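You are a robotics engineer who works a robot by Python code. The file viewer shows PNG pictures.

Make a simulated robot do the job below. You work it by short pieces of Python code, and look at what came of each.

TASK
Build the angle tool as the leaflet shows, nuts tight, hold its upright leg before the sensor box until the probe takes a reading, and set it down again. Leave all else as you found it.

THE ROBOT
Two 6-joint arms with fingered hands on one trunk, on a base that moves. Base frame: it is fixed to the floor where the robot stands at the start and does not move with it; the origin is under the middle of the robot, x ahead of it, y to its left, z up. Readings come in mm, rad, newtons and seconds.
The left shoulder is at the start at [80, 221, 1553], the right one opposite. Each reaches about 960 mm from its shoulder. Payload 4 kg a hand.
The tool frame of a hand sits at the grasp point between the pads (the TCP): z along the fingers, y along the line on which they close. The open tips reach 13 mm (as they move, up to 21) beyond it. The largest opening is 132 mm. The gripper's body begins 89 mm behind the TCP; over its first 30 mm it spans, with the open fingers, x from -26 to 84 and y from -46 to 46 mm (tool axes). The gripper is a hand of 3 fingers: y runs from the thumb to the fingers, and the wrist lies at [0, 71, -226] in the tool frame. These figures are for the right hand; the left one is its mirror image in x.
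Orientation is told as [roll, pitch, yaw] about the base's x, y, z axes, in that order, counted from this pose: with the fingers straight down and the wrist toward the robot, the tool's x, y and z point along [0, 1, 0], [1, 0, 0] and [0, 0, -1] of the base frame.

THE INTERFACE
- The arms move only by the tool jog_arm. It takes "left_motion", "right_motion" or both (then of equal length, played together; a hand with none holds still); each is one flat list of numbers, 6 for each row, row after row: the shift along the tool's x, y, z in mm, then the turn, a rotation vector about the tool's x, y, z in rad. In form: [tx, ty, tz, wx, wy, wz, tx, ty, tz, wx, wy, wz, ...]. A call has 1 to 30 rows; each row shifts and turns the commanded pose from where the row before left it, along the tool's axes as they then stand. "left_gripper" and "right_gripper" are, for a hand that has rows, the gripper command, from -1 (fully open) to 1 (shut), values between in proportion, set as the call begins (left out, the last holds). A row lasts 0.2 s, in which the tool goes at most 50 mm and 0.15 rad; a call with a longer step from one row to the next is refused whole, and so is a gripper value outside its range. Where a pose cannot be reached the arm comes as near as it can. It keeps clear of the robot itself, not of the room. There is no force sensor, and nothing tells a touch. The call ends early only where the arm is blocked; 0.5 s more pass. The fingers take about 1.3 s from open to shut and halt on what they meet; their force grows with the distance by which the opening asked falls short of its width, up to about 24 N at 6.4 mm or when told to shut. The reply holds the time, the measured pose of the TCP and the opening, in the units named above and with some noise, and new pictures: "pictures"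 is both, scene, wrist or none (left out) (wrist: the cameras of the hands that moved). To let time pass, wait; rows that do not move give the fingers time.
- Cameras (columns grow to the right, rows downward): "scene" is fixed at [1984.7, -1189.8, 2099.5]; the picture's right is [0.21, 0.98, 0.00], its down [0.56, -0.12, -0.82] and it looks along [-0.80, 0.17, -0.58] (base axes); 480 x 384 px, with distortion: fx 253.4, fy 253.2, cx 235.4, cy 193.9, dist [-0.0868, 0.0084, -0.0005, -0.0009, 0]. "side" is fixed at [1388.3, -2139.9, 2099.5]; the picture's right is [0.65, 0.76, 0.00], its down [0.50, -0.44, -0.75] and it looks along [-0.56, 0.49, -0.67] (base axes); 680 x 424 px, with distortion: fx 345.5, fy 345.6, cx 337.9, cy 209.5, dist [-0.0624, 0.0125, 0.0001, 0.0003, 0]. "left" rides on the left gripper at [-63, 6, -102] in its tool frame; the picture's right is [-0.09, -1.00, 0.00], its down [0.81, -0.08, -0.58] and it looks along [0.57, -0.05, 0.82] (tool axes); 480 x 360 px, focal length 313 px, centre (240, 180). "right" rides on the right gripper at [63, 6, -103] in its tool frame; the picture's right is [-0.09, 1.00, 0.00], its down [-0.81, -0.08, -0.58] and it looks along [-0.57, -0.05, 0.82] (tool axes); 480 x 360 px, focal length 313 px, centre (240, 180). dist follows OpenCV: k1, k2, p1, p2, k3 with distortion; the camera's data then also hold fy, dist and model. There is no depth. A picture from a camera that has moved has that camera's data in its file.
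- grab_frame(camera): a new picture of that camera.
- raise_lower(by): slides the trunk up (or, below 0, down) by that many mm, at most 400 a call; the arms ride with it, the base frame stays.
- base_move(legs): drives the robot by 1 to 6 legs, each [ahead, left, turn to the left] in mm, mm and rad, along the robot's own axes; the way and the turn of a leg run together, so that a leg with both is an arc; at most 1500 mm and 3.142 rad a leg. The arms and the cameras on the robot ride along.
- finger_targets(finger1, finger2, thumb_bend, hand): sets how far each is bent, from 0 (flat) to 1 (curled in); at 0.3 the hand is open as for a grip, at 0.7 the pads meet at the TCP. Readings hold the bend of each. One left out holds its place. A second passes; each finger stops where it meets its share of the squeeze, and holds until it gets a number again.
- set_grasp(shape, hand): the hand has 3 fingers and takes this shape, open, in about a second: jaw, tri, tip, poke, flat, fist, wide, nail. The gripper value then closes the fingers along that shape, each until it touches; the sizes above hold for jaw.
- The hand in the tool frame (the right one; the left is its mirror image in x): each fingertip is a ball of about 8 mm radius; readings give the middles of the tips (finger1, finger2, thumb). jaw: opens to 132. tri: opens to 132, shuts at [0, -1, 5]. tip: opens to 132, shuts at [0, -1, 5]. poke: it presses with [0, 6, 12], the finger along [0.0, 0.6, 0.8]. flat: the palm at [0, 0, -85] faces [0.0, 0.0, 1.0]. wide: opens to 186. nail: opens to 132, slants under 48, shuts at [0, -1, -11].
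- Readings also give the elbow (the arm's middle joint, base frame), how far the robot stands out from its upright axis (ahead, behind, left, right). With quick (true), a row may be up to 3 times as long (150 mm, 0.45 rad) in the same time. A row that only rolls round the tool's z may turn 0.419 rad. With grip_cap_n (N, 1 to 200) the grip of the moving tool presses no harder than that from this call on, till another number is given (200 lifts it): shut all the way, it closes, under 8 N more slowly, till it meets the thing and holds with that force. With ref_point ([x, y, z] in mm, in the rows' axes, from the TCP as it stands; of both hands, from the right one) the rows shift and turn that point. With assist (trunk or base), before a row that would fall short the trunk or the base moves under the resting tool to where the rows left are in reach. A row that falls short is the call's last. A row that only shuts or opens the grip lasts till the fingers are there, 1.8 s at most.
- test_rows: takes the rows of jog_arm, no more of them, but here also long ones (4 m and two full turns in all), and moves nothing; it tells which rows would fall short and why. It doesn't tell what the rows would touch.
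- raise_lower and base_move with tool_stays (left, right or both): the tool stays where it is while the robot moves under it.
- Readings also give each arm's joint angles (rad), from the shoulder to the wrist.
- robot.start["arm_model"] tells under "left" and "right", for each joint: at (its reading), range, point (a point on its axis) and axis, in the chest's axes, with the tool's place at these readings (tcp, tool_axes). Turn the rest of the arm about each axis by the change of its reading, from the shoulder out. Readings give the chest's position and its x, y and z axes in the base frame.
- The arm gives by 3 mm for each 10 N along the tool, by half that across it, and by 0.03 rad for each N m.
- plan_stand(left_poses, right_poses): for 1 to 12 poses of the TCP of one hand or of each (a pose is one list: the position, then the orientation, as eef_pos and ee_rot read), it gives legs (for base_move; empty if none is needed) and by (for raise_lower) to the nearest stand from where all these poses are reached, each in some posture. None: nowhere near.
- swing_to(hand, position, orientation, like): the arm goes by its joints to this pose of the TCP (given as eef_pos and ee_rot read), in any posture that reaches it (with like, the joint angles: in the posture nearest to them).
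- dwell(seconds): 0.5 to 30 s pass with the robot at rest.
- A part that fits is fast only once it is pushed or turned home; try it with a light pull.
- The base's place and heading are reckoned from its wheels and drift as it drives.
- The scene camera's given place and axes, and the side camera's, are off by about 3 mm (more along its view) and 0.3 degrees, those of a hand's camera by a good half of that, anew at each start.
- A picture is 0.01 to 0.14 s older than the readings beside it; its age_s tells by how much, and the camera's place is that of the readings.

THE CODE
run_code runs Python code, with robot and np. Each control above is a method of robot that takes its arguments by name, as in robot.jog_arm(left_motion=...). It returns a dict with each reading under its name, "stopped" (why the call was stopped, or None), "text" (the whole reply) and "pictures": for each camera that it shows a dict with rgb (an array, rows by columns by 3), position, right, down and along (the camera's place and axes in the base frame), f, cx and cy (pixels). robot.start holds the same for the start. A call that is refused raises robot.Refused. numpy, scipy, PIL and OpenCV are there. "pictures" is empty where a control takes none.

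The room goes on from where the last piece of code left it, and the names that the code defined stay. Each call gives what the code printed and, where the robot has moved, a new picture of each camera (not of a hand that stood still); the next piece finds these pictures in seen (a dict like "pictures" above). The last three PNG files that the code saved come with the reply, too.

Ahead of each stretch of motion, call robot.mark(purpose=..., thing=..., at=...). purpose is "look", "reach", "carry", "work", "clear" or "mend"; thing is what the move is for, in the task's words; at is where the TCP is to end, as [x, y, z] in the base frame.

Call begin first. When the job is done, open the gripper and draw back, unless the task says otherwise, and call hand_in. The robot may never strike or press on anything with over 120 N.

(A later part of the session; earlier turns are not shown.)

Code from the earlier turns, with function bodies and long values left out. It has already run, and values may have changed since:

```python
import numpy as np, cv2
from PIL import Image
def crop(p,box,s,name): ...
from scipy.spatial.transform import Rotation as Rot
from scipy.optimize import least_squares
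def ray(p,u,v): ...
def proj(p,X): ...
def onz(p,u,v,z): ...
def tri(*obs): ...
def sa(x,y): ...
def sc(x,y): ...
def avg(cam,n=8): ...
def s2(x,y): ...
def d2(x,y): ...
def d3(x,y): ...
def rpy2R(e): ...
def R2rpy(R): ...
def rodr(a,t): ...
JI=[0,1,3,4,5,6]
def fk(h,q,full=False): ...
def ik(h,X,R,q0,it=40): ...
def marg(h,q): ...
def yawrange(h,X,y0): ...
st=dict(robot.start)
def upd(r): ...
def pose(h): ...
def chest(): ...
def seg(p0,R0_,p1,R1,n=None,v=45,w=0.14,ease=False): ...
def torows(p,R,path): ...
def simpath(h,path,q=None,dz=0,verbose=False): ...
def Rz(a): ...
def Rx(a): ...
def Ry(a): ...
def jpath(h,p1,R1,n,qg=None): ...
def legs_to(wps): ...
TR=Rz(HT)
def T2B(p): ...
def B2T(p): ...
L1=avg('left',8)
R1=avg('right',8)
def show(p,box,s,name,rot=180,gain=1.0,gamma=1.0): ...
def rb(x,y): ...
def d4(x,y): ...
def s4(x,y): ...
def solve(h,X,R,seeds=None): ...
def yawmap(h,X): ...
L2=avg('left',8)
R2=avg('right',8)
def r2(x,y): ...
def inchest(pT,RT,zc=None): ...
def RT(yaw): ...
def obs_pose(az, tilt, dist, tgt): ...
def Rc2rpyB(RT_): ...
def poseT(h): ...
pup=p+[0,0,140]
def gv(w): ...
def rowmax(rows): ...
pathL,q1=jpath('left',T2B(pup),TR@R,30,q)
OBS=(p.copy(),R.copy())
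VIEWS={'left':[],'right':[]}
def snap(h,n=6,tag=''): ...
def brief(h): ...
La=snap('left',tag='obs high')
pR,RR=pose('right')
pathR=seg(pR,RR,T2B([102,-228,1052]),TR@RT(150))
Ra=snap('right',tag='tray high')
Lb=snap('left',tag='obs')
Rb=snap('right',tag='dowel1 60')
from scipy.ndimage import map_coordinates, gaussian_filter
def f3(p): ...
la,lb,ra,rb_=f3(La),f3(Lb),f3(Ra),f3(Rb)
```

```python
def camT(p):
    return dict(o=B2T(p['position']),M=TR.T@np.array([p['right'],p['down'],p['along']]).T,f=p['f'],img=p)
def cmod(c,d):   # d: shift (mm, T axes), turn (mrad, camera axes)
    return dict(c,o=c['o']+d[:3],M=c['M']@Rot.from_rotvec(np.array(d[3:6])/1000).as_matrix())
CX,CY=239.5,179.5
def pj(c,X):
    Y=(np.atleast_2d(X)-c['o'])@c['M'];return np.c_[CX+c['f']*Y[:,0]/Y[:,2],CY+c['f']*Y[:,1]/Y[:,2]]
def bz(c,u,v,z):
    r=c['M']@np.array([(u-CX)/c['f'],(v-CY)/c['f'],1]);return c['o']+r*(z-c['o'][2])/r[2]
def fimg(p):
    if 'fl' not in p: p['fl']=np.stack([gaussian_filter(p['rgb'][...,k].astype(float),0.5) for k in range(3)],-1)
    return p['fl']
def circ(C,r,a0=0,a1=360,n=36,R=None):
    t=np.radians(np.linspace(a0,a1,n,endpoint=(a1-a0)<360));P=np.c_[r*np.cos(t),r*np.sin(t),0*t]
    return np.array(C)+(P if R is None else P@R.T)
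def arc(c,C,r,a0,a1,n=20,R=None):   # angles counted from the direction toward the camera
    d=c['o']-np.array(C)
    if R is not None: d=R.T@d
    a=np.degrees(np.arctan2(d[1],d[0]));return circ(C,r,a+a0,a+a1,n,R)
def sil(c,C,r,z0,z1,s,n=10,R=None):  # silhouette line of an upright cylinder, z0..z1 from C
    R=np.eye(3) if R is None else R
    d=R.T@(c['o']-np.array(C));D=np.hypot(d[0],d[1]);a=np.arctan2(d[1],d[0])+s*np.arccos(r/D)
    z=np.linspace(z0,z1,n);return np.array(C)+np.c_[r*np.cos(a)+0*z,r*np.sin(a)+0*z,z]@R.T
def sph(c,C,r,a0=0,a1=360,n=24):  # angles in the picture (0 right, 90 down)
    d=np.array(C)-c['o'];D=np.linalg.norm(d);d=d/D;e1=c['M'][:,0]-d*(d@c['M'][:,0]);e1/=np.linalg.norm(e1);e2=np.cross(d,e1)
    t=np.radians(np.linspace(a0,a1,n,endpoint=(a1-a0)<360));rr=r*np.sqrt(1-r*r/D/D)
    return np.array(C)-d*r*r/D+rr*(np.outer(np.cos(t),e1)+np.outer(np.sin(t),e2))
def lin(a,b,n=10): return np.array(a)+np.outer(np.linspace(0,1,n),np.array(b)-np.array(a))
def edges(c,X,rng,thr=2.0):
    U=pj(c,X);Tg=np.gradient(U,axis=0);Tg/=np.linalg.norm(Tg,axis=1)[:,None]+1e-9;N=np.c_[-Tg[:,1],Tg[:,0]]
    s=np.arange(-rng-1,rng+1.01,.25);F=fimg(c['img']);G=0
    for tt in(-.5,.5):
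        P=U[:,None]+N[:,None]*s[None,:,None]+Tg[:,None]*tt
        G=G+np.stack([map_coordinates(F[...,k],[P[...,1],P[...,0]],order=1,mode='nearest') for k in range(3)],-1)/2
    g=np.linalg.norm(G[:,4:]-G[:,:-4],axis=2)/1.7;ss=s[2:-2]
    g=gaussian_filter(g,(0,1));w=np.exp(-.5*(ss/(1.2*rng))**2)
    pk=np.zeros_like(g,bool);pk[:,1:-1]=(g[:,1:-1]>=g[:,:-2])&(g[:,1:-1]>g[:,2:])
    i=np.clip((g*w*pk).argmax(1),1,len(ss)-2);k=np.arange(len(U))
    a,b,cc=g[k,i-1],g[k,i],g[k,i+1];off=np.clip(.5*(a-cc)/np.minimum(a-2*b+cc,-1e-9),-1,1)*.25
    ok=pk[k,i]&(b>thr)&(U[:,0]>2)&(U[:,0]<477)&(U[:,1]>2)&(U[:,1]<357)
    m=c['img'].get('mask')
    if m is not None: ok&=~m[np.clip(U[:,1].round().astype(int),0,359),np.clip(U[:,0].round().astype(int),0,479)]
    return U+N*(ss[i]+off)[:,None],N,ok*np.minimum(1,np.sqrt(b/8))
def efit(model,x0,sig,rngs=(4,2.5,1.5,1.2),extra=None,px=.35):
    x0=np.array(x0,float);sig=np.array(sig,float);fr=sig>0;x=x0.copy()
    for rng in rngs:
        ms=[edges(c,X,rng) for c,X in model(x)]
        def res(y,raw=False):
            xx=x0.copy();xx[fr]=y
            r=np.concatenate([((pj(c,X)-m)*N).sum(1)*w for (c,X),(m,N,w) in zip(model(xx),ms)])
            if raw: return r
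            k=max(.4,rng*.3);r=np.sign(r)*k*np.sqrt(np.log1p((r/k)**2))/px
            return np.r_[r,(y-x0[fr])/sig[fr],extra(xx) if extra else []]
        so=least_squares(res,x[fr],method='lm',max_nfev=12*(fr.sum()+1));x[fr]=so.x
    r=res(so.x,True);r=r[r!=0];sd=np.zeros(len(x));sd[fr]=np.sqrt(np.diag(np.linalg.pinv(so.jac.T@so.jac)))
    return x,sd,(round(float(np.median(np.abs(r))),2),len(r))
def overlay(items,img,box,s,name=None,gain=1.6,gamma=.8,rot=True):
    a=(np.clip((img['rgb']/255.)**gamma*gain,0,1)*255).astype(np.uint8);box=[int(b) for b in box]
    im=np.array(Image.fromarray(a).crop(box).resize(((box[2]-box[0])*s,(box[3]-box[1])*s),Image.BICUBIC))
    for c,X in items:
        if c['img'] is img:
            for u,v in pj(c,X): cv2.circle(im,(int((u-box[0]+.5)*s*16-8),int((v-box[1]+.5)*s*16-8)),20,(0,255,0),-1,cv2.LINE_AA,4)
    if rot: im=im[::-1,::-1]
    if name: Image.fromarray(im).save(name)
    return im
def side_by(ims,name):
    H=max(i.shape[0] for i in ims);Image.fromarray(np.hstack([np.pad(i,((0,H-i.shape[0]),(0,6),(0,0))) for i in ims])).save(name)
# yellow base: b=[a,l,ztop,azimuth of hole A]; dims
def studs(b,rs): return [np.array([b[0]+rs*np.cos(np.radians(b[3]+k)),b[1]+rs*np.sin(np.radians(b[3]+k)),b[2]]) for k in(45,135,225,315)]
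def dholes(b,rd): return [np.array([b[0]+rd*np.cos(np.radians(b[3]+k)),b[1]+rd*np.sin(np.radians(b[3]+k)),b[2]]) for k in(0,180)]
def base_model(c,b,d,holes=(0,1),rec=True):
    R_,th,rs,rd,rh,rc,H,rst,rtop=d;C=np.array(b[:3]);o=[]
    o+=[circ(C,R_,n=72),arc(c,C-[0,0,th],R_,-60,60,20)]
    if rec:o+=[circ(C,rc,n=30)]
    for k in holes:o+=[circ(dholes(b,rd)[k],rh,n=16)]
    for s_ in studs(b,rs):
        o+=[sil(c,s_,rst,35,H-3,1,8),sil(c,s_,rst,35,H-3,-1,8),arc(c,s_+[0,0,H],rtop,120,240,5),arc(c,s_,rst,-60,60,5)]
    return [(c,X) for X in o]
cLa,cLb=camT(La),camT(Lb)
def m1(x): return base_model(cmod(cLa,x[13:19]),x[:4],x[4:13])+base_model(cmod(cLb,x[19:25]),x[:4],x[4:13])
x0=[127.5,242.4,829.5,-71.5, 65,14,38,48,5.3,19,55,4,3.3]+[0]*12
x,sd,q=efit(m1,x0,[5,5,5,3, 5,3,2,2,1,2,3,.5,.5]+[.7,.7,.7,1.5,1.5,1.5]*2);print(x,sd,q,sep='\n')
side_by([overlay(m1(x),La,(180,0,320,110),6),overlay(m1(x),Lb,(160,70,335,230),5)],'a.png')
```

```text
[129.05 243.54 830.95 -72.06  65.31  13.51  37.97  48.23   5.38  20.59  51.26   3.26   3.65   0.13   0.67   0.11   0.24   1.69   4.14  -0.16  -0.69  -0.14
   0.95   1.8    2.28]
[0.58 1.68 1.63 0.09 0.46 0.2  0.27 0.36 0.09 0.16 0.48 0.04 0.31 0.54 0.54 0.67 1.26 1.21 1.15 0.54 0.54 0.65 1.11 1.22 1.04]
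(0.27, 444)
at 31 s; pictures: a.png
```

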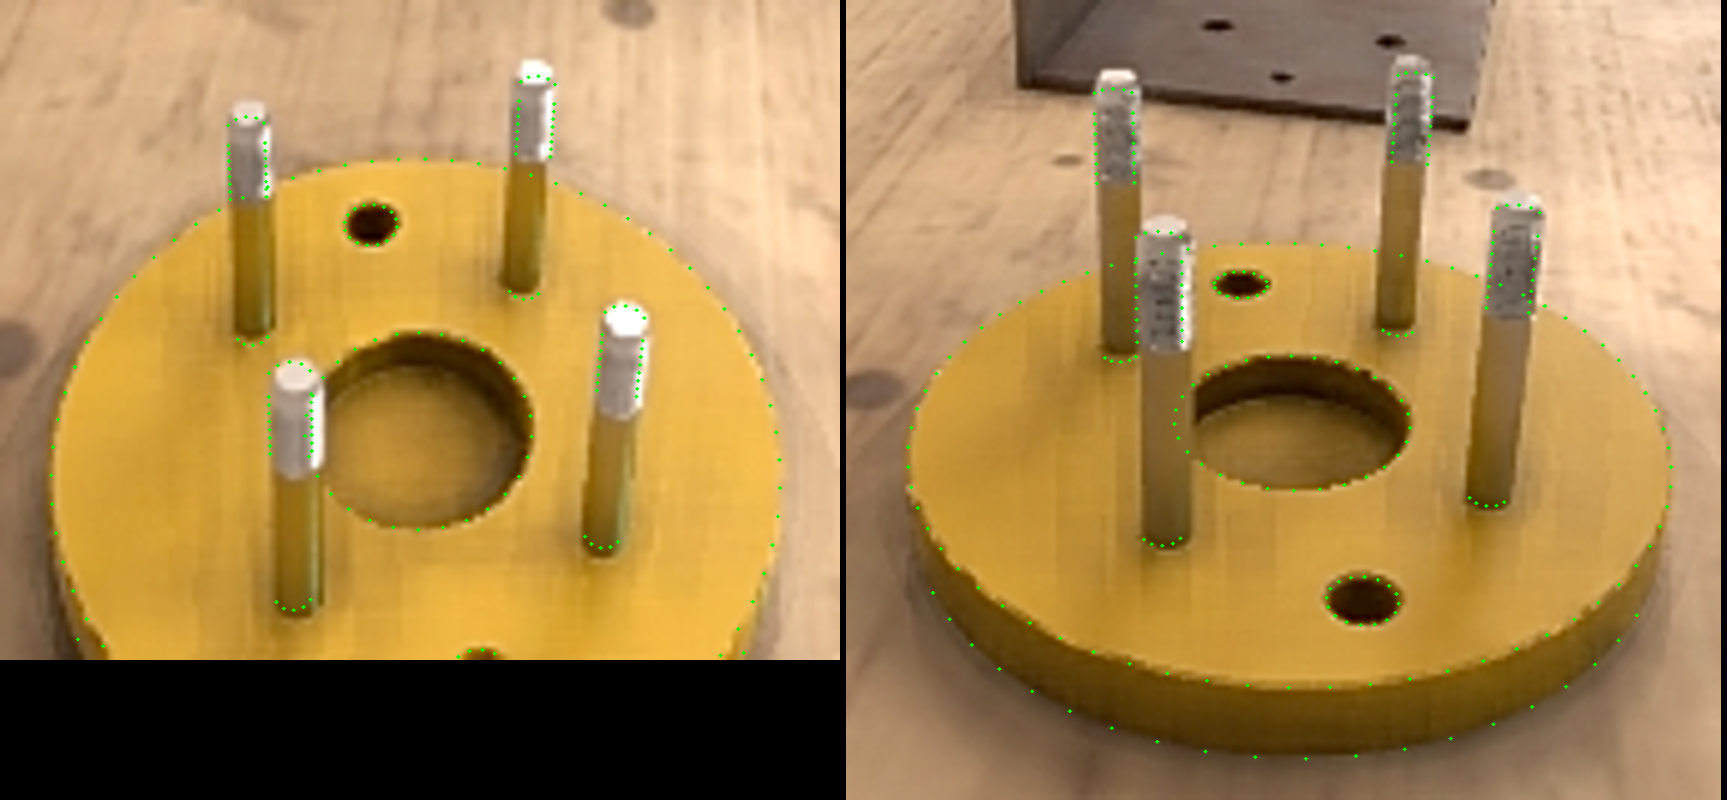

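```python
R2['tcp'],R2['R']=None,None
def refine(p,u,v,z,r,rngs=(2.5,1.5,1.2)):
    c=camT(p);X=bz(c,u,v,z)
    x,sd,q=efit(lambda x:[(c,circ([x[0],x[1],z],x[2],n=28))],[X[0],X[1],r],[2,2,.7],rngs)
    return pj(c,[x[0],x[1],z])[0],x[2],q
OB=[]  # (view,name,u,v,sigma)
def add(f,name,x,y,z=None,r=None,s=.25):
    p,u,v=f(x,y)
    if r:
        (u2,v2),rr,q=refine(p,u,v,z,r);print(name,'moved',round(u2-u,1),round(v2-v,1),'r',round(rr,2),q);u,v=u2,v2
    else: s=.6
    OB.append((p,name,u,v,s))
for n,a,b in[('h1',(688,680),(697,436)),('h2',(655,636),(658,405)),('h3',(745,648),(761,414)),('h4',(674,588),(680,371)),('h5',(757,597),(773,380)),('h6',(725,566),(736,357)),('spotA',(484,925),(447,624)),('spotB',(794,755),(820,497)),('spotC',(987,995),(1071,690)),('spotD',(692,533),(698,338)),('spotE',(577,745),(568,486))]:
    add(la,n,*a);add(lb,n,*b)
add(la,'holeA',666,861,830,5.3);add(lb,'holeA',672,560,830,5.3);add(ra,'holeA',331,223)
add(la,'redh1',430,526);add(lb,'redh1',408,306);add(ra,'redh1',875,319,844,5.3);add(rb_,'redh1',927,24,844,5.3)
add(la,'redh2',470,509);add(lb,'redh2',450,296);add(ra,'redh2',891,367,844,4.5);add(rb_,'redh2',951,73,844,4.5)
add(ra,'h1',452,372,821,3.2);add(rb_,'h1',365,104,821,3.2);add(ra,'h2',532,398,821,4.5);add(rb_,'h2',467,131,821,4.5);add(ra,'h4',583,477,821,4.5);add(rb_,'h4',530,214,821,4.5)
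add(rb_,'h5',379,266,821,4.5);add(rb_,'h6',502,304,821,3.2)
add(ra,'spotD',683,613);add(rb_,'spotD',666,375);add(ra,'spotA',428,178);add(ra,'spotE',491,285);add(rb_,'spotE',425,22)
add(ra,'dowel1',699,920,842,4.5);add(rb_,'dowel1',685,753,842,4.5);add(rb_,'dowel2',872,1014,842,4.5)
add(la,'dowel1',792,447);add(lb,'dowel1',806,269);add(la,'dowel2',794,423)
for n,a,b,c_,r in[('nut1',(860,896),(947,710),None,13),('nut2',(1011,1049),(1222,952),None,13),('nut4',(1101,749),(1307,510),(449,883),13),('w2',(1062,877),(1269,685),(515,1028),12),('w1',(943,744),None,(314,1046),12),('w3',(1202,1038),None,(712,1009),12)]:
    add(ra,n,*a,848,r)
    if b:add(rb_,n,*b,848,r)
    if c_:add(r2,n,*c_,848,r)
add(la,'nut1',737,427);add(la,'nut4',618,413);add(la,'w1',663,435)
add(ra,'scrFL',592,905,830,3.8);add(la,'scrFL',823,473);add(ra,'scrBL',1026,605,830,3.8);add(r2,'scrBL',289,827,830,3.8);add(la,'scrBL',565,456)
add(r2,'brass',372,393);add(la,'brass',316,407);add(r2,'ring',875,330);add(la,'ring',388,343);add(lb,'ring',369,199)
def isL(p): return any(p is v for v in VIEWS['left'])
def BA(OB,ps=.7,rs=1.5):
    vs=[];[vs.append(o[0]) for o in OB if not any(o[0] is v for v in vs)]
    vi=[[i for i,v in enumerate(vs) if v is o[0]][0] for o in OB]
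    names=sorted({o[1] for o in OB if sum(k[1]==o[1] for k in OB)>1});cs=[camT(v) for v in vs];ls=[isL(v) for v in vs]
    X0=[B2T(tri(*[(o[0],o[2]+.5,o[3]+.5) for o in OB if o[1]==n])[0]) for n in names]
    def cams(x):
        out=[]
        for i,c in enumerate(cs):
            e=x[0:6] if ls[i] else x[6:12];d=x[12+6*i:18+6*i].copy();d[:3]+=c['M']@e[:3];d[3:]+=e[3:];out.append(cmod(c,d))
        return out
    n0=12+6*len(vs)
    def res(x):
        cc=cams(x);r=[]
        for o,i in zip(OB,vi):
            if o[1] in names: k=names.index(o[1]);r+=list((pj(cc[i],x[n0+3*k:n0+3*k+3])[0]-o[2:4])/o[4])
        return np.r_[r,x[:12]/np.array([1.5,1.5,1.5,3,3,3]*2),x[12:n0]/np.array([ps]*3+[rs]*3).tolist().__mul__(len(vs))]
    so=least_squares(res,np.r_[np.zeros(n0),np.ravel(X0)],loss='soft_l1');x=so.x;sd=np.sqrt(np.diag(np.linalg.pinv(so.jac.T@so.jac)))
    print('left ext',x[:6],sd[:6]);print('right ext',x[6:12],sd[6:12])
    for i,v in enumerate(vs): print(v.get('tag'),x[12+6*i:18+6*i])
    M={n:x[n0+3*k:n0+3*k+3] for k,n in enumerate(names)}
    for k,n in enumerate(names): print(n,M[n],sd[n0+3*k:n0+3*k+3])
    print('rms',np.sqrt(np.mean(so.fun**2)),np.abs(so.fun).max());return M,cams(x),vs,x
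MAP,cams_,vs_,xba=BA(OB)
```

```text
holeA moved -0.1 -0.3 r 5.29 (0.15, 28)
holeA moved -0.3 -0.1 r 5.48 (0.17, 28)
redh1 moved 0.0 -0.5 r 4.88 (0.12, 28)
redh1 moved 0.2 -0.5 r 5.12 (0.11, 28)
redh2 moved 0.4 -0.7 r 3.85 (0.13, 28)
redh2 moved 0.1 -0.3 r 4.29 (0.07, 28)
h1 moved -0.2 -0.2 r 3.01 (0.05, 28)
h1 moved -0.2 -0.3 r 3.01 (0.13, 28)
h2 moved 0.1 -0.5 r 4.11 (0.1, 28)
h2 moved -0.2 -0.2 r 4.22 (0.05, 28)
h4 moved 0.2 -0.2 r 4.19 (0.13, 28)
h4 moved -0.0 -0.3 r 4.29 (0.16, 28)
h5 moved -0.3 -0.4 r 4.28 (0.1, 28)
h6 moved -0.0 -0.5 r 2.73 (0.04, 28)
dowel1 moved -0.1 -1.0 r 5.03 (0.17, 28)
dowel1 moved -0.1 -0.3 r 5.04 (0.08, 28)
dowel2 moved 0.3 -0.7 r 4.88 (0.3, 28)
nut1 moved 0.2 0.1 r 13.01 (0.09, 28)
nut1 moved 0.2 0.6 r 12.86 (0.14, 28)
nut2 moved 0.2 -1.0 r 12.97 (0.07, 18)
nut2 moved -0.0 0.9 r 12.78 (0.28, 28)
nut4 moved 0.1 -0.1 r 13.03 (0.11, 28)
nut4 moved -0.3 0.9 r 12.97 (0.23, 28)
nut4 moved -0.3 -0.3 r 12.99 (0.1, 28)
w2 moved 0.4 -0.1 r 11.62 (0.13, 28)
w2 moved 0.3 0.2 r 11.44 (0.19, 28)
w2 moved -0.2 -0.0 r 11.63 (0.15, 26)
w1 moved 0.3 0.3 r 11.7 (0.1, 28)
w1 moved -0.0 -0.9 r 11.66 (0.17, 18)
w3 moved -0.0 0.3 r 11.6 (0.16, 22)
w3 moved -0.3 -0.2 r 11.57 (0.15, 28)
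scrFL moved -0.3 0.0 r 4.18 (0.08, 28)
scrBL moved 0.1 -0.3 r 4.06 (0.09, 28)
scrBL moved -0.3 -0.3 r 4.15 (0.09, 28)
left ext [ 0.54 -0.4   0.3  -0.74  3.46  0.22] [1.43 1.49 1.48 2.39 2.51 2.61]
right ext [-1.22 -0.94 -3.55  2.44  0.2   0.7 ] [1.09 1.41 1.77 2.73 2.28 2.06]
obs high [ 0.4   0.1  -0.27  0.84  0.21  0.42]
obs [-0.25 -0.11  0.14 -1.16  0.37 -0.35]
tray high [ 0.15 -0.32  0.61 -0.03 -0.36 -0.71]
dowel1 60 [ 0.13  0.2  -0.39 -0.09  0.15  0.37]
None [-0.45  0.11 -0.01  0.64  0.26  0.47]
brass [ 476.56 -202.87  858.3 ] [2.23 1.53 2.57]
dowel1 [ 101.27 -223.23  843.26] [1.01 1.12 2.34]
dowel2 [ 100.7  -279.3   843.41] [1.06 1.05 2.8 ]
h1 [150.99  64.2  823.18] [1.18 1.49 1.95]
h2 [174.08  25.74 823.42] [1.16 1.43 1.98]
h3 [121.99  30.4  823.55] [1.29 5.21 3.25]
h4 [169.4  -29.81 823.14] [1.14 1.36 2.01]
h5 [117.52 -25.87 823.06] [1.1  1.53 2.01]
h6 [140.82 -63.71 822.66] [1.11 1.44 2.06]
holeA [144.56 198.71 832.12] [1.19 1.64 1.93]
nut1 [ 146.65 -246.9   849.24] [1.12 1.07 2.33]
nut2 [ 153.94 -305.76  849.57] [1.22 1.05 2.56]
nut4 [ 246.85 -257.78  849.22] [1.29 1.08 2.19]
redh1 [327.66 -44.9  846.16] [1.42 1.32 2.07]
redh2 [312.27 -73.7  845.88] [1.36 1.24 2.07]
ring [ 521.9  -448.59  838.86] [2.77 2.11 3.09]
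scrBL [ 277.59 -197.76  834.3 ] [1.42 1.18 2.35]
scrFL [  76.8  -196.79  835.26] [1.01 1.19 2.53]
spotA [212.89 226.49 818.62] [1.43 1.68 2.08]
spotB [ 93.07 111.46 818.46] [1.29 4.01 3.04]
spotC [ 19.65 235.24 818.54] [1.6  2.65 2.73]
spotD [ 168.02 -113.55  818.4 ] [1.19 1.35 2.16]
spotE [199.07 117.85 818.37] [1.27 1.55 1.98]
w1 [ 204.32 -223.82  847.11] [1.19 1.13 2.35]
w2 [ 204.4  -279.78  846.43] [1.19 1.05 2.23]
w3 [ 203.99 -335.93  846.34] [1.31 1.06 2.74]
rms 0.3866822969534256 2.36561364731407
at 31 s; pictures: none, as the robot has not moved
```

```python
def goT(h,wps,w=None,cap=None,v=45,wr=0.14,pics='none',n=None,check=True):
    p,R=pose(h);p0,R0_=p,R;path=[]
    for k,(pt,Rt) in enumerate(wps):
        p1=T2B(pt);R1=TR@(RT(Rt) if np.isscalar(Rt) else Rt)
        path+=seg(p,R,p1,R1,n=None if n is None else n[k],v=v,w=wr);p,R=p1,R1
    if check:
        ms,q=simpath(h,path)
        if min(ms)<0.02: print('MARGIN',[float(m) for m in ms]);raise Exception('reach')
    kw={h+'_motion':torows(p0,R0_,path),'pictures':pics}
    if w is not None: kw[h+'_gripper']=gv(w)
    if cap is not None: kw['grip_cap_n']=cap
    r=upd(robot.jog_arm(**kw));brief(h)
    for l in r['text'].split('\n'):
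        if 'short' in l or 'block' in l: print(l)
    return r
def tipsT(p): return [B2T(p['tcp']+p['R']@t) for t in p['tips']]
c=camT(Rb);ov=overlay([(c,sph(c,t,8)) for t in tipsT(Rb)],Rb,(140,80,380,220),5,'b.png')
robot.mark(purpose='reach',thing='dowel pin',at=list(map(float,T2B([101,-223,847]))))
r=upd(robot.set_grasp(shape='jaw',hand='right'))
Rg=RT(150);tgt=np.array([101.3,-223.2,0])-Rg@[6,0,0]
goT('right',[([tgt[0],tgt[1],875],150)],w=22,n=[6])
Rc_=snap('right',tag='dowel1 25');Lc=snap('left',tag='obs2')
c=camT(Rc_);overlay([(c,sph(c,t,8)) for t in tipsT(Rc_)]+[(c,circ(MAP['dowel1'],5))],Rc_,(0,0,480,360),3,'a.png')
show(Lc,(160,260,300,360),8,'c.png',gain=1.3)
```

```text
right T [ 103.46 -218.56  874.9 ] rpy [ -0.11   0.11 149.89] w 30.2 q [-0.37 -0.39  2.21 -0.54 -1.37 -2.26] tips [[12.1, 21.6, 5.8], [-12.1, 21.1, 5.2], [0.2, -23.4, 4.2]] zc 1413.9 t 33.8
at 34 s; pictures: scene, right, side, b.png, a.png, c.png
```

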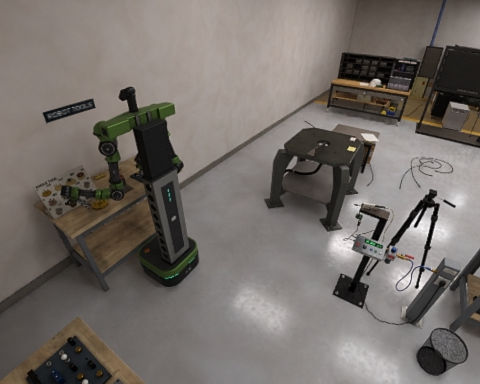

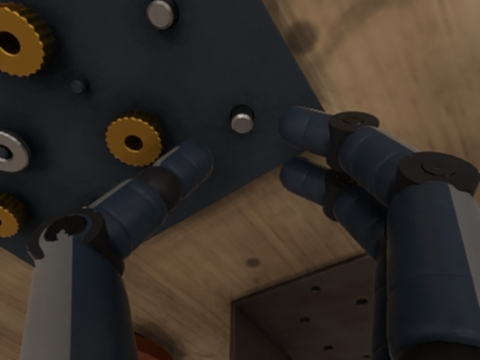

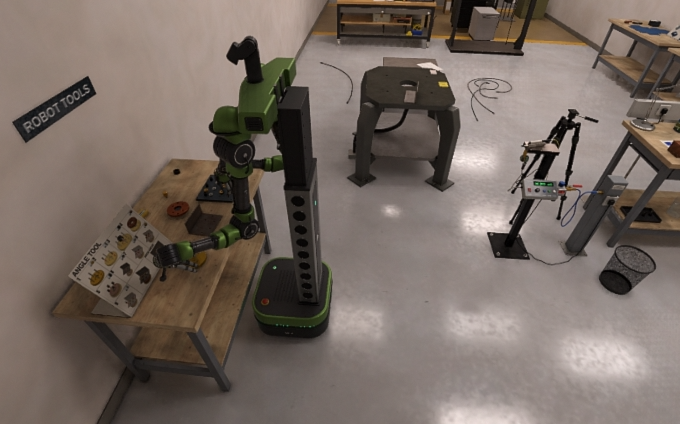

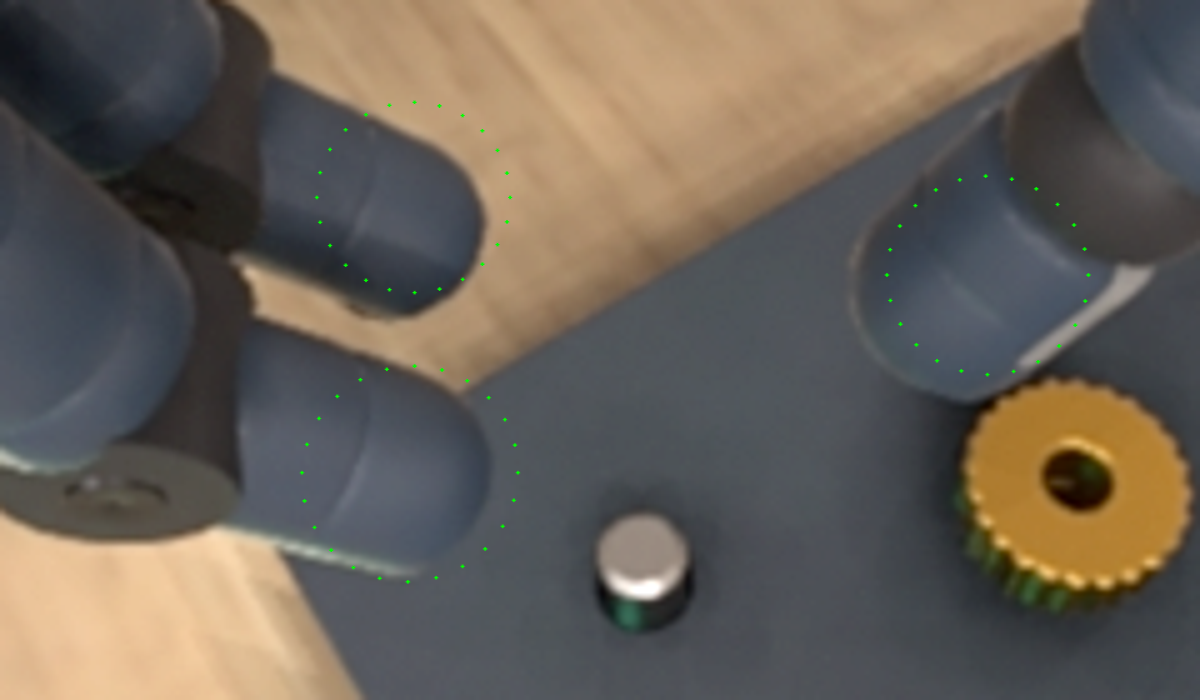

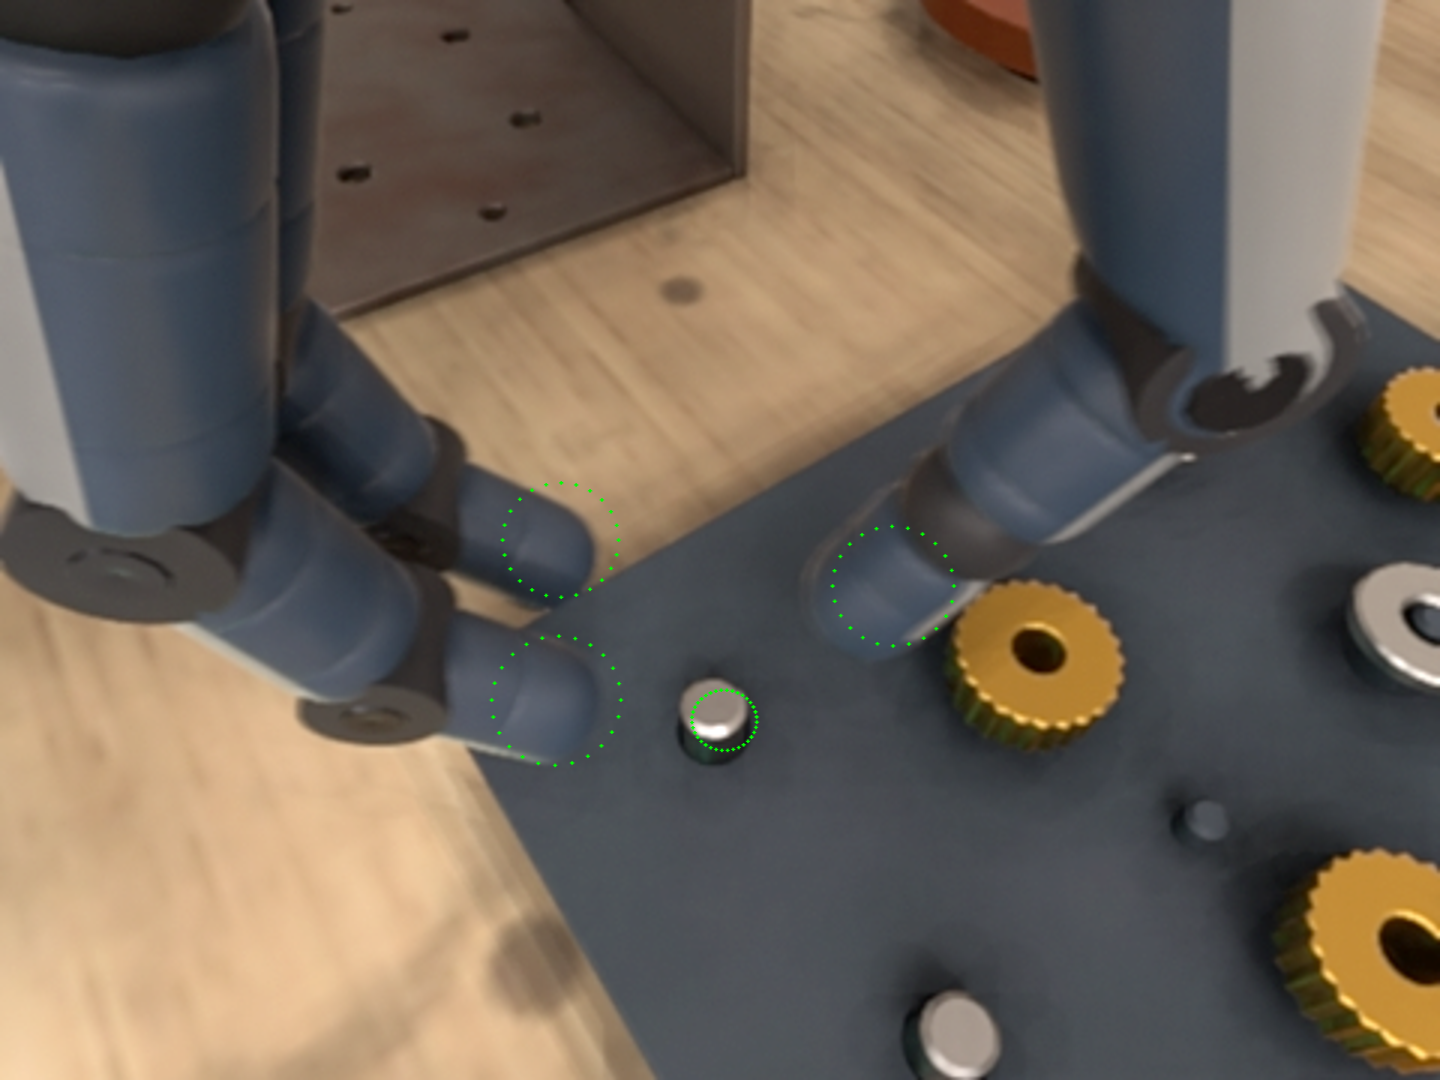

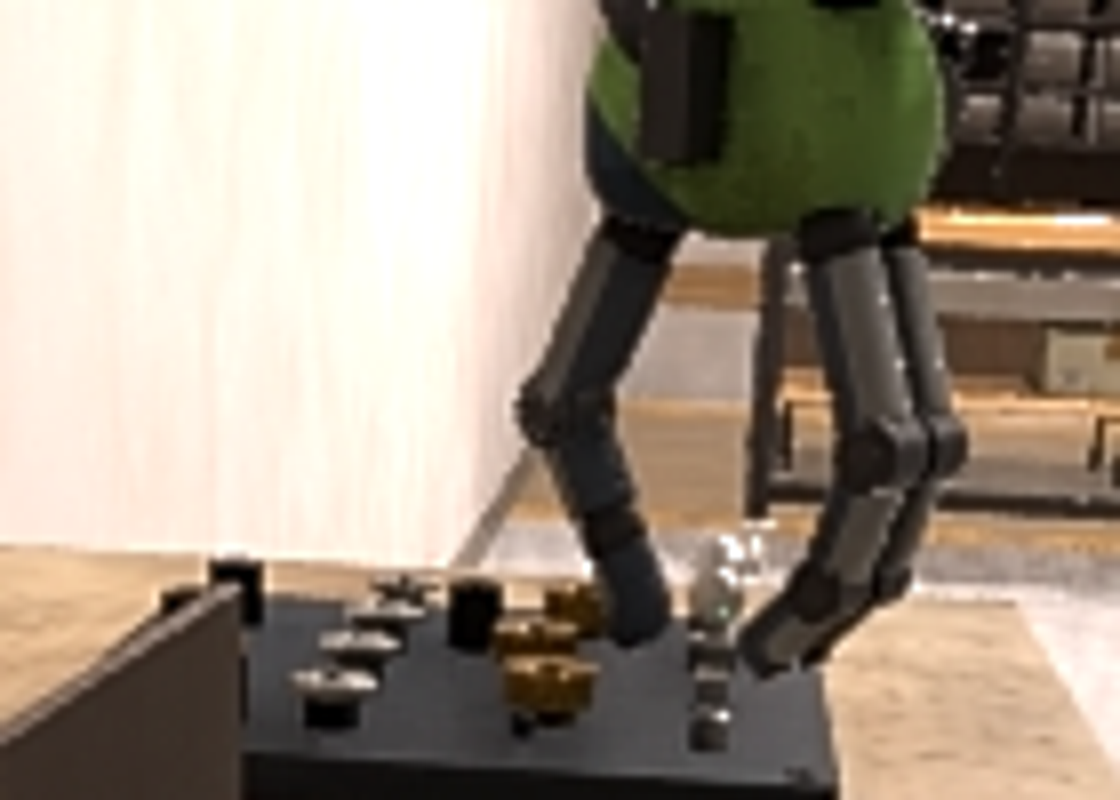

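```python
Rc_=snap('right',tag='dowel1 25b')
for p in VIEWS['right']+VIEWS['left']:
    print(p['tag'],p['R'].T@(p['position']-p['tcp']),Rot.from_matrix((VIEWS['right'][0]['R'].T@np.array([VIEWS['right'][0][k] for k in('right','down','along')]).T).T@(p['R'].T@np.array([p['right'],p['down'],p['along']]).T)).as_rotvec()*1000)
for k in('right','left'):
    p=robot.start['pictures'][k];R=rpy2R(robot.start[k+'_ee_rot']);print(R.T@(p['position']-robot.start[k+'_eef_pos']))
MR=np.mean([p['R'].T@np.array([p['right'],p['down'],p['along']]).T for p in VIEWS['right']],0);MR=Rot.from_matrix(MR).as_matrix()
def camtool(p,o): return dict(o=np.array(o,float),M=MR,f=p['f'],img=p)
R1['tips']=np.array(robot.start['right_fingertips'])
def m2(x):
    c=camtool(Ra,x[:3]);c2=camtool(R1,x[:3]);r=x[3]
    t=np.array([[12,22.5,5],[-12,22.5,5],[0,-23.8,4]]);t2=np.array([[12,74,5],[-12,74,5],[0,-75,4]])
    return [(c,sph(c,t[0],r,100,250,14)),(c,sph(c,t[1],r,100,250,14)),(c,sph(c,t[2],r,-70,60,14)),(c2,sph(c2,t2[0],r,140,280,14)),(c2,sph(c2,t2[1],r,140,260,14)),(c2,sph(c2,t2[2],r,-90,20,14))]
x,sd,q=efit(m2,[63,4,-103,7.6],[3,3,3,1],(5,3,2,1.5));print(x,sd,q)
side_by([overlay(m2(x),Ra,(150,90,360,210),4),overlay(m2(x),R1,(380,80,480,210),4),overlay(m2(x),R1,(30,130,130,210),4)],'a.png')
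show(Rc_,(140,80,380,220),6,'b.png',gain=1.7,gamma=.8)
```

```text
tray high [  64.97    5.75 -103.24] [ 0. -0. -0.]
dowel1 60 [  65.63    5.61 -103.04] [-0.53  0.48 -0.37]
dowel1 25 [  64.78    6.13 -102.64] [ 2.03 -0.88  0.9 ]
dowel1 25b [  64.78    6.12 -102.64] [ 2.01 -0.9   0.9 ]
obs high [ -63.33    7.19 -103.64] [    5.92 -1700.67  2420.76]
obs [ -63.8     5.17 -103.08] [    4.32 -1697.46  2422.29]
obs2 [ -63.8     5.17 -103.08] [    4.92 -1697.81  2421.78]
[  64.4     5.59 -102.72]
[ -63.55    8.09 -103.85]
[  66.95    3.35 -108.33    7.95] [0.06 0.03 0.11 0.03] (0.29, 82)
at 34 s; pictures: a.png, b.png
```

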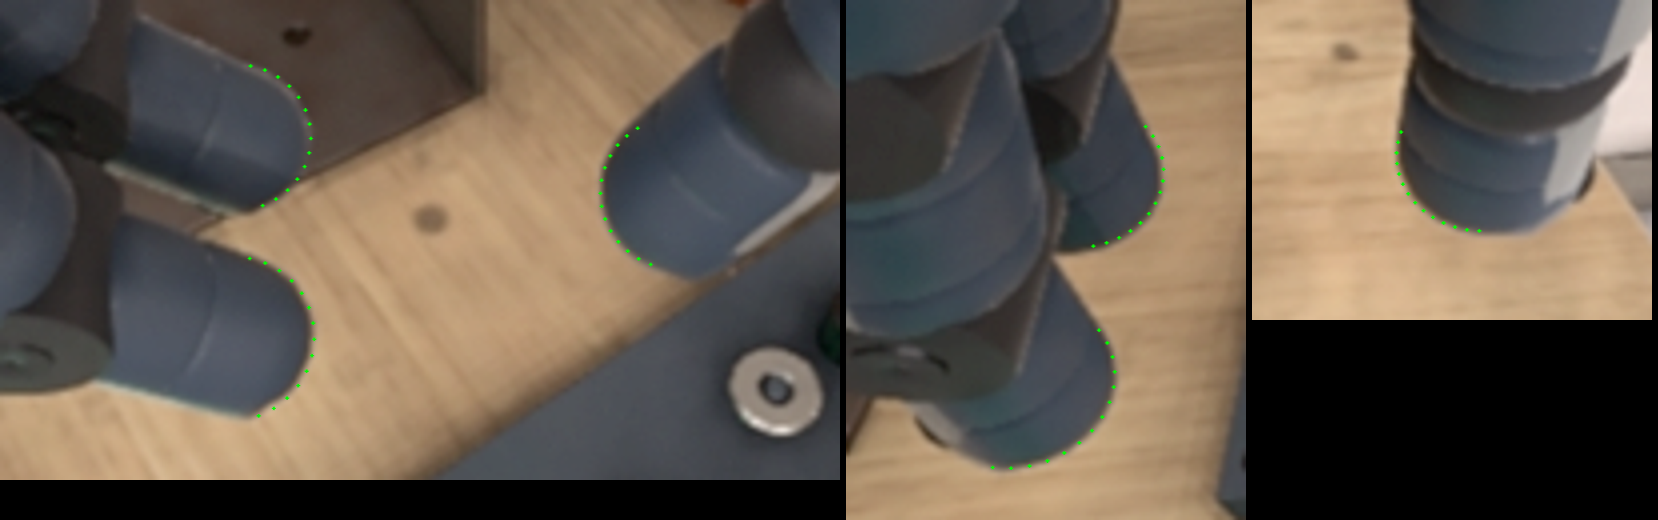

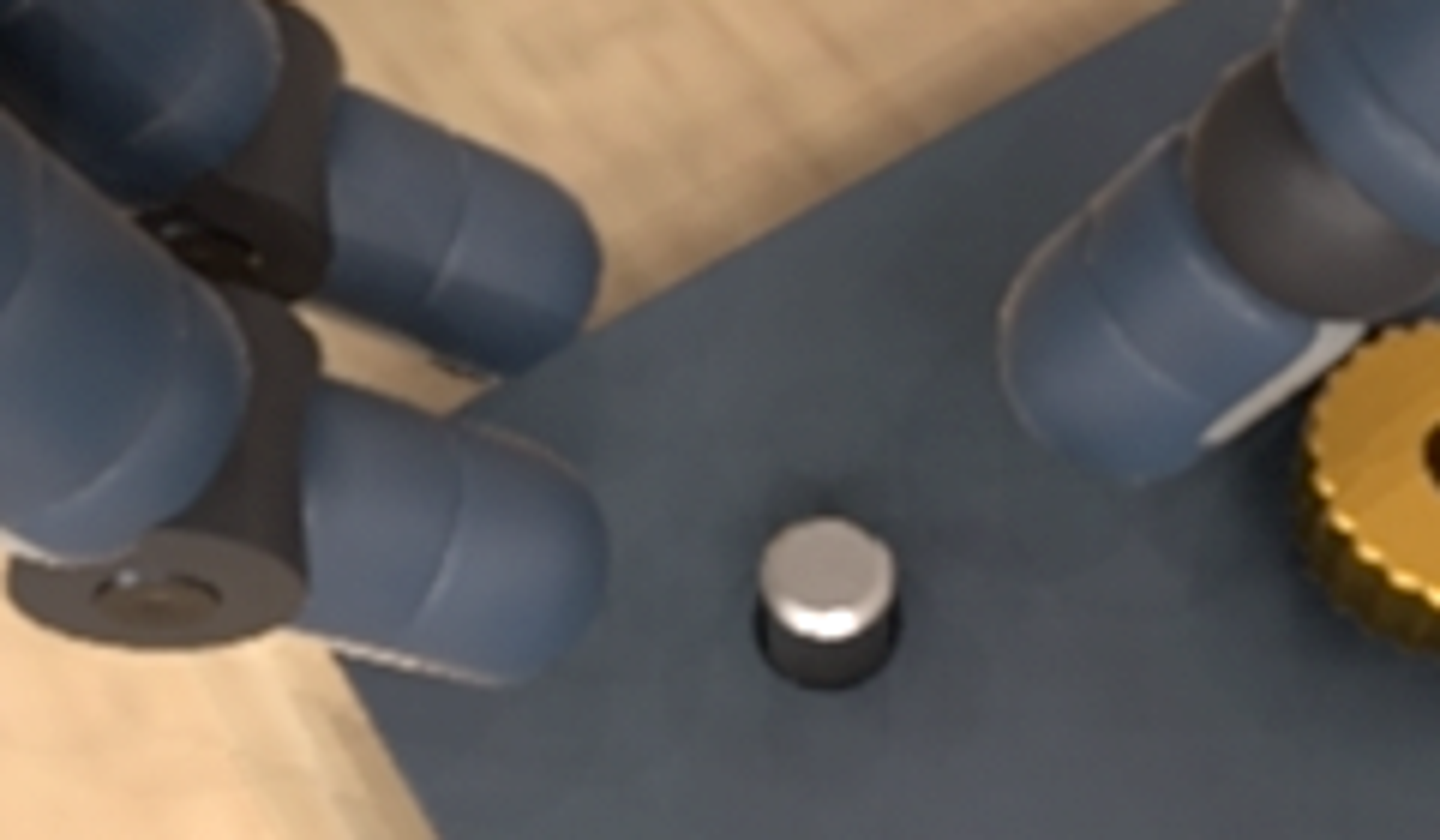

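```python
OG={'right':np.array([65.0,5.8,-102.9]),'left':np.array([-63.6,6.8,-103.5])}
OF={'right':np.array([66.95,3.35,-108.33]),'left':OG['left'].copy()}
ML=Rot.from_matrix(np.mean([p['R'].T@np.array([p['right'],p['down'],p['along']]).T for p in VIEWS['left']],0)).as_matrix()
MM={'right':MR,'left':ML}
L1['tips']=np.array(robot.start['left_fingertips'])
def m3(x):
    c2=dict(o=np.array(x[:3]),M=ML,f=Lb['f'],img=L1);t2=np.array([[-12,74,5],[12,74,5],[0,-75,4]]);r=7.95
    return [(c2,sph(c2,t2[0],r,-100,40,14)),(c2,sph(c2,t2[1],r,-80,40,14)),(c2,sph(c2,t2[2],r,160,270,14))]
x,sd,q=efit(m3,[-63.6,6.8,-103.5],[3,3,3],(6,4,2,1.5));print('left cam in tool',x,sd,q);OF['left']=x
side_by([overlay(m3(x),L1,(380,120,480,210),5),overlay(m3(x),L1,(0,70,100,210),5)],'a.png')
def camT(p):
    h='left' if(isL(p) or p is L1 or p is L2) else 'right'
    M=np.array([p['right'],p['down'],p['along']]).T;o=np.array(p['position'],float);R=M@MM[h].T
    if p.get('tcp') is not None:
        o=(o+p['tcp']+p['R']@OG[h])/2;R=Rot.from_matrix([R,p['R']]).mean().as_matrix()
    return dict(o=B2T(o+R@(OF[h]-OG[h])),M=TR.T@R@MM[h],f=p['f'],img=p,h=h)
rc=f3(Rc_)
add(rc,'dowel1',713,710,844,4.8);add(rc,'dowel2',958,1032,844,4.8);add(rc,'nut1',1038,654,850,13);add(rc,'spotD',681,291);add(rc,'h6',492,212,824,3);add(rc,'h4',525,119,824,4.3);add(rc,'h5',354,174,824,4.3);add(rc,'h2',455,36,824,4.3)
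MAP,cams_,vs_,xba=BA(OB)
```

```text
left cam in tool [ -66.98    5.54 -104.89] [0.15 0.08 0.15] (0.2, 18)
dowel1 moved -0.2 0.6 r 5.13 (0.17, 28)
dowel2 moved 0.1 -0.8 r 4.97 (0.24, 23)
nut1 moved -0.3 0.8 r 13.16 (0.25, 28)
h6 moved -0.4 -0.9 r 2.94 (0.18, 27)
h4 moved -0.1 -0.4 r 4.36 (0.21, 28)
h5 moved -0.3 -0.4 r 4.24 (0.2, 28)
h2 moved -0.3 -0.2 r 4.13 (0.11, 28)
left ext [ 0.5   0.68  0.28 -2.96  2.15  0.08] [1.38 1.52 1.46 2.58 2.27 2.56]
right ext [ 0.85 -0.93 -0.11  3.12  1.12  1.03] [0.96 1.28 1.19 2.67 2.32 2.02]
obs high [ 0.02  0.06 -0.01  0.06 -0.33  0.36]
obs [ 0.1  -0.17  0.1  -0.64  0.88 -0.34]
tray high [ 0.09 -0.25  1.07 -0.34 -0.31 -0.35]
dowel1 60 [-0.19  0.07 -0.38 -0.04  0.29  0.55]
None [-0.07  0.16 -0.01  0.21  0.18  0.59]
dowel1 25b [ 0.05  0.11 -0.36  0.8   0.1  -0.5 ]
brass [ 477.98 -202.61  859.96] [2.09 1.47 2.16]
dowel1 [ 101.48 -222.99  844.87] [0.89 1.02 1.87]
dowel2 [ 101.09 -279.2   844.21] [0.96 0.91 2.38]
h1 [151.55  65.82 824.46] [1.11 1.47 1.56]
h2 [174.72  27.13 824.65] [1.08 1.4  1.58]
h3 [122.46  32.35 825.08] [1.24 5.22 3.01]
h4 [169.88 -28.78 824.68] [1.05 1.33 1.6 ]
h5 [117.91 -24.64 824.38] [1.   1.49 1.61]
h6 [141.32 -62.76 824.19] [1.01 1.42 1.66]
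holeA [145.21 200.97 833.32] [1.13 1.63 1.6 ]
nut1 [ 146.91 -246.98  851.43] [1.   0.95 1.83]
nut2 [ 154.28 -305.86  851.45] [1.12 0.92 2.18]
nut4 [ 247.5  -257.76  850.92] [1.16 0.97 1.73]
redh1 [328.82 -44.04 847.47] [1.33 1.28 1.65]
redh2 [313.33 -72.98 847.25] [1.27 1.19 1.64]
ring [ 523.03 -448.96  840.89] [2.58 2.04 2.63]
scrBL [ 278.34 -197.52  835.92] [1.32 1.1  1.96]
scrFL [  76.92 -196.44  836.79] [0.9 1.1 2.2]
spotA [213.64 228.74 819.76] [1.37 1.68 1.74]
spotB [ 93.57 113.56 819.83] [1.24 4.01 2.82]
spotC [ 20.15 237.6  819.7 ] [1.59 2.65 2.56]
spotD [ 168.51 -112.94  819.76] [1.07 1.27 1.73]
spotE [199.81 119.65 819.55] [1.2  1.54 1.61]
w1 [ 204.83 -223.68  848.83] [1.08 1.03 1.95]
w2 [ 204.89 -279.83  848.2 ] [1.07 0.93 1.76]
w3 [ 204.48 -336.17  848.09] [1.18 0.93 2.36]
rms 0.3590069589065953 1.5230550339939115
at 34 s; pictures: a.png
```

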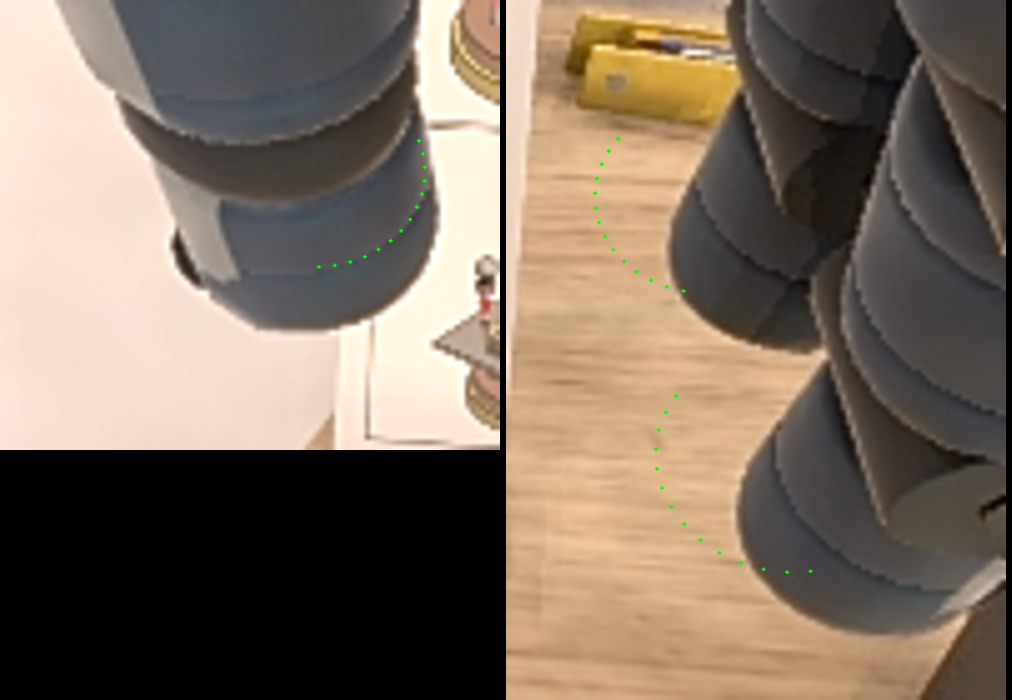

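```python
t2=np.array([[-12,74,5],[12,74,5],[0,-75,4]]);uv=np.array([[33,106],[48,159],[413,165]])-.5
so=least_squares(lambda o:(pj(dict(o=o,M=ML,f=312.6),t2)-uv).ravel(),OG['left']);print(so.x,so.fun)
x,sd,q=efit(m3,so.x,[3,3,3],(3,2,1.5));print('left cam in tool',x,sd,q);OF['left']=x
side_by([overlay(m3(x),L1,(380,120,480,210),5),overlay(m3(x),L1,(0,70,100,210),5)],'a.png')
MAP,cams_,vs_,xba=BA(OB)
```

```text
[ -62.16    1.94 -104.71] [-0.72 -1.48  1.1   1.17 -0.3   0.48]
left cam in tool [ -61.38    1.39 -103.27] [0.08 0.04 0.07] (0.34, 40)
left ext [-0.74  0.15 -0.13 -1.83 -0.16  0.81] [1.44 1.35 1.41 2.37 2.07 2.65]
right ext [ 0.15 -0.88 -0.25  2.62 -0.49  3.36] [0.9  1.26 1.17 2.57 2.21 2.34]
obs high [-0.08  0.13 -0.16  0.4  -0.61  0.45]
obs [-0.06 -0.14  0.21 -0.91  0.56 -0.24]
tray high [ 0.1  -0.29  0.56 -0.12 -0.56 -0.29]
dowel1 60 [-0.14 -0.01 -0.26 -0.16  0.18  0.69]
None [ 0.04  0.3  -0.18  0.3   0.22  0.64]
dowel1 25b [ 0.15 -0.   -0.07  0.5   0.   -0.39]
brass [ 476.83 -204.64  861.3 ] [1.99 1.47 2.07]
dowel1 [ 102.12 -223.88  846.17] [0.89 0.99 1.81]
dowel2 [ 101.58 -279.75  845.42] [0.95 0.9  2.34]
h1 [152.76  63.06 826.1 ] [1.15 1.4  1.5 ]
h2 [175.69  24.58 826.26] [1.12 1.34 1.52]
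h3 [123.78  29.65 826.63] [1.27 5.17 2.97]
h4 [170.71 -30.98 826.24] [1.07 1.27 1.54]
h5 [119.05 -26.79 825.97] [1.03 1.44 1.54]
h6 [142.21 -64.72 825.75] [1.03 1.36 1.59]
holeA [146.87 197.36 834.99] [1.19 1.56 1.53]
nut1 [ 147.26 -247.85  852.62] [0.99 0.93 1.76]
nut2 [ 154.44 -306.46  852.56] [1.1  0.91 2.12]
nut4 [ 247.35 -258.87  852.09] [1.13 0.96 1.67]
redh1 [328.77 -46.56 848.89] [1.34 1.25 1.6 ]
redh2 [313.29 -75.3  848.65] [1.26 1.16 1.59]
ring [ 521.04 -450.07  841.96] [2.55 2.07 2.67]
scrBL [ 278.16 -199.02  837.33] [1.29 1.08 1.91]
scrFL [  77.77 -197.41  838.25] [0.9  1.08 2.13]
spotA [214.98 224.85 821.51] [1.41 1.6  1.68]
spotB [ 95.25 110.51 821.49] [1.29 3.97 2.77]
spotC [ 22.55 234.13 821.51] [1.64 2.6  2.5 ]
spotD [ 169.12 -114.64  821.3 ] [1.07 1.23 1.66]
spotE [200.91 116.45 821.26] [1.25 1.48 1.54]
w1 [ 204.91 -224.85  850.17] [1.06 1.01 1.9 ]
w2 [ 204.86 -280.71  849.39] [1.04 0.92 1.71]
w3 [ 204.33 -336.81  849.13] [1.17 0.93 2.31]
rms 0.3467631468945688 1.285854474809393
at 34 s; pictures: a.png
```

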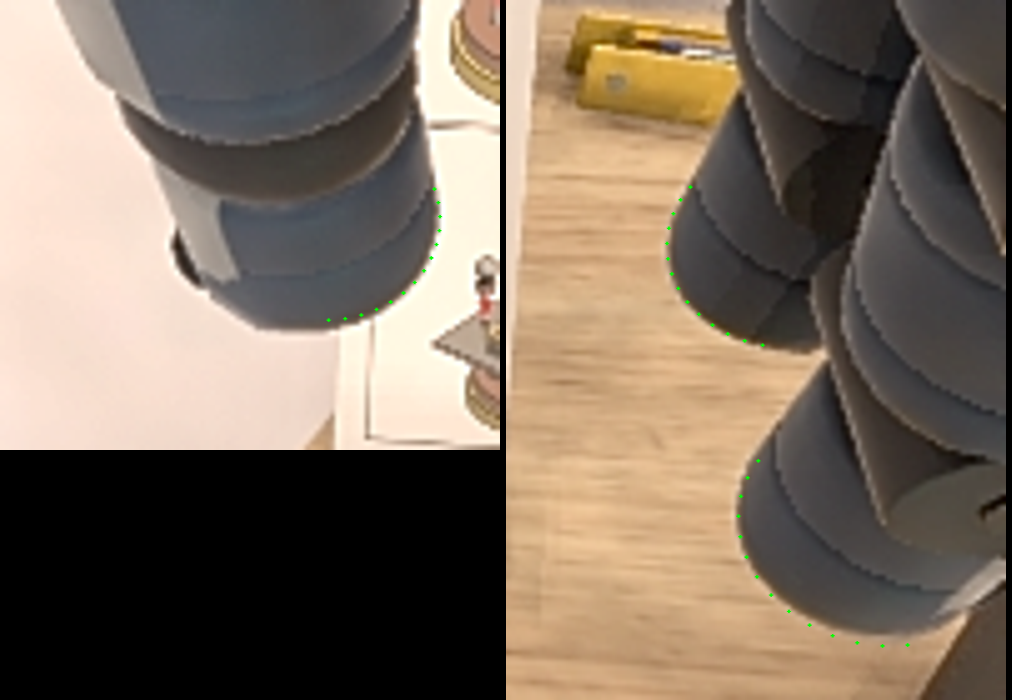

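```python
def intool(p,X):   # T point -> tool axes, through the camera
    c=camT(p);h=c['h'];return OF[h]+MM[h]@(c['M'].T@(np.array(X)-c['o']))
def fitc(p,X,r,rngs=(3,2,1.3),a=(0,360),free_r=.5):
    c=camT(p)
    x,sd,q=efit(lambda x:[(c,arc(c,[x[0],x[1],X[2]],x[2],a[0],a[1],n=32))],[X[0],X[1],r],[3,3,free_r],rngs)
    return np.array([x[0],x[1],X[2]]),x[2],q
X,r_,q=fitc(Rc_,MAP['dowel1'],5);print(X,r_,q);d=intool(Rc_,X);print(d)
def rel(h,d,n=1,w=None,cap=None,rv=(0,0,0),extra=0,pics='none'):
    row=[float(v)/n for v in list(d)+list(rv)]
    kw={h+'_motion':row*n+[0.]*6*extra,'pictures':pics}
    if w is not None: kw[h+'_gripper']=gv(w)
    if cap is not None: kw['grip_cap_n']=cap
    r=upd(robot.jog_arm(**kw));brief(h)
    for l in r['text'].split('\n'):
        if 'short' in l or 'block' in l: print(l)
    return r
rel('right',[d[0]-6,d[1]+0.5,23.3],n=4,w=20)
Rd=snap('right',tag='dowel1 down');show(Rd,(140,80,380,220),6,'b.png',gain=1.7,gamma=.8)
X,r_,q=fitc(Rd,MAP['dowel1'],5);print(X,r_,q,intool(Rd,X))
Ld=snap('left');show(Ld,(180,250,280,320),10,'c.png',gain=1.3)
```

```text
[ 102.96 -222.72  846.17] 5.054451753502312 (0.19, 32)
[ 3.94 -1.73 28.56]
right T [ 106.13 -217.24  852.1 ] rpy [ -0.11   0.11 149.89] w 20.8 q [-0.38 -0.39  2.15 -0.55 -1.31 -2.22] tips [[12.2, 18.3, 4.9], [-11.9, 16.9, 4.2], [0.6, -18.7, 4.1]] zc 1413.9 t 35.2
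[ 103.77 -222.54  846.17] 4.947248540109238 (0.11, 29) [ 6.47 -1.31  6.22]
at 35 s; pictures: scene, right, side, b.png, c.png
```

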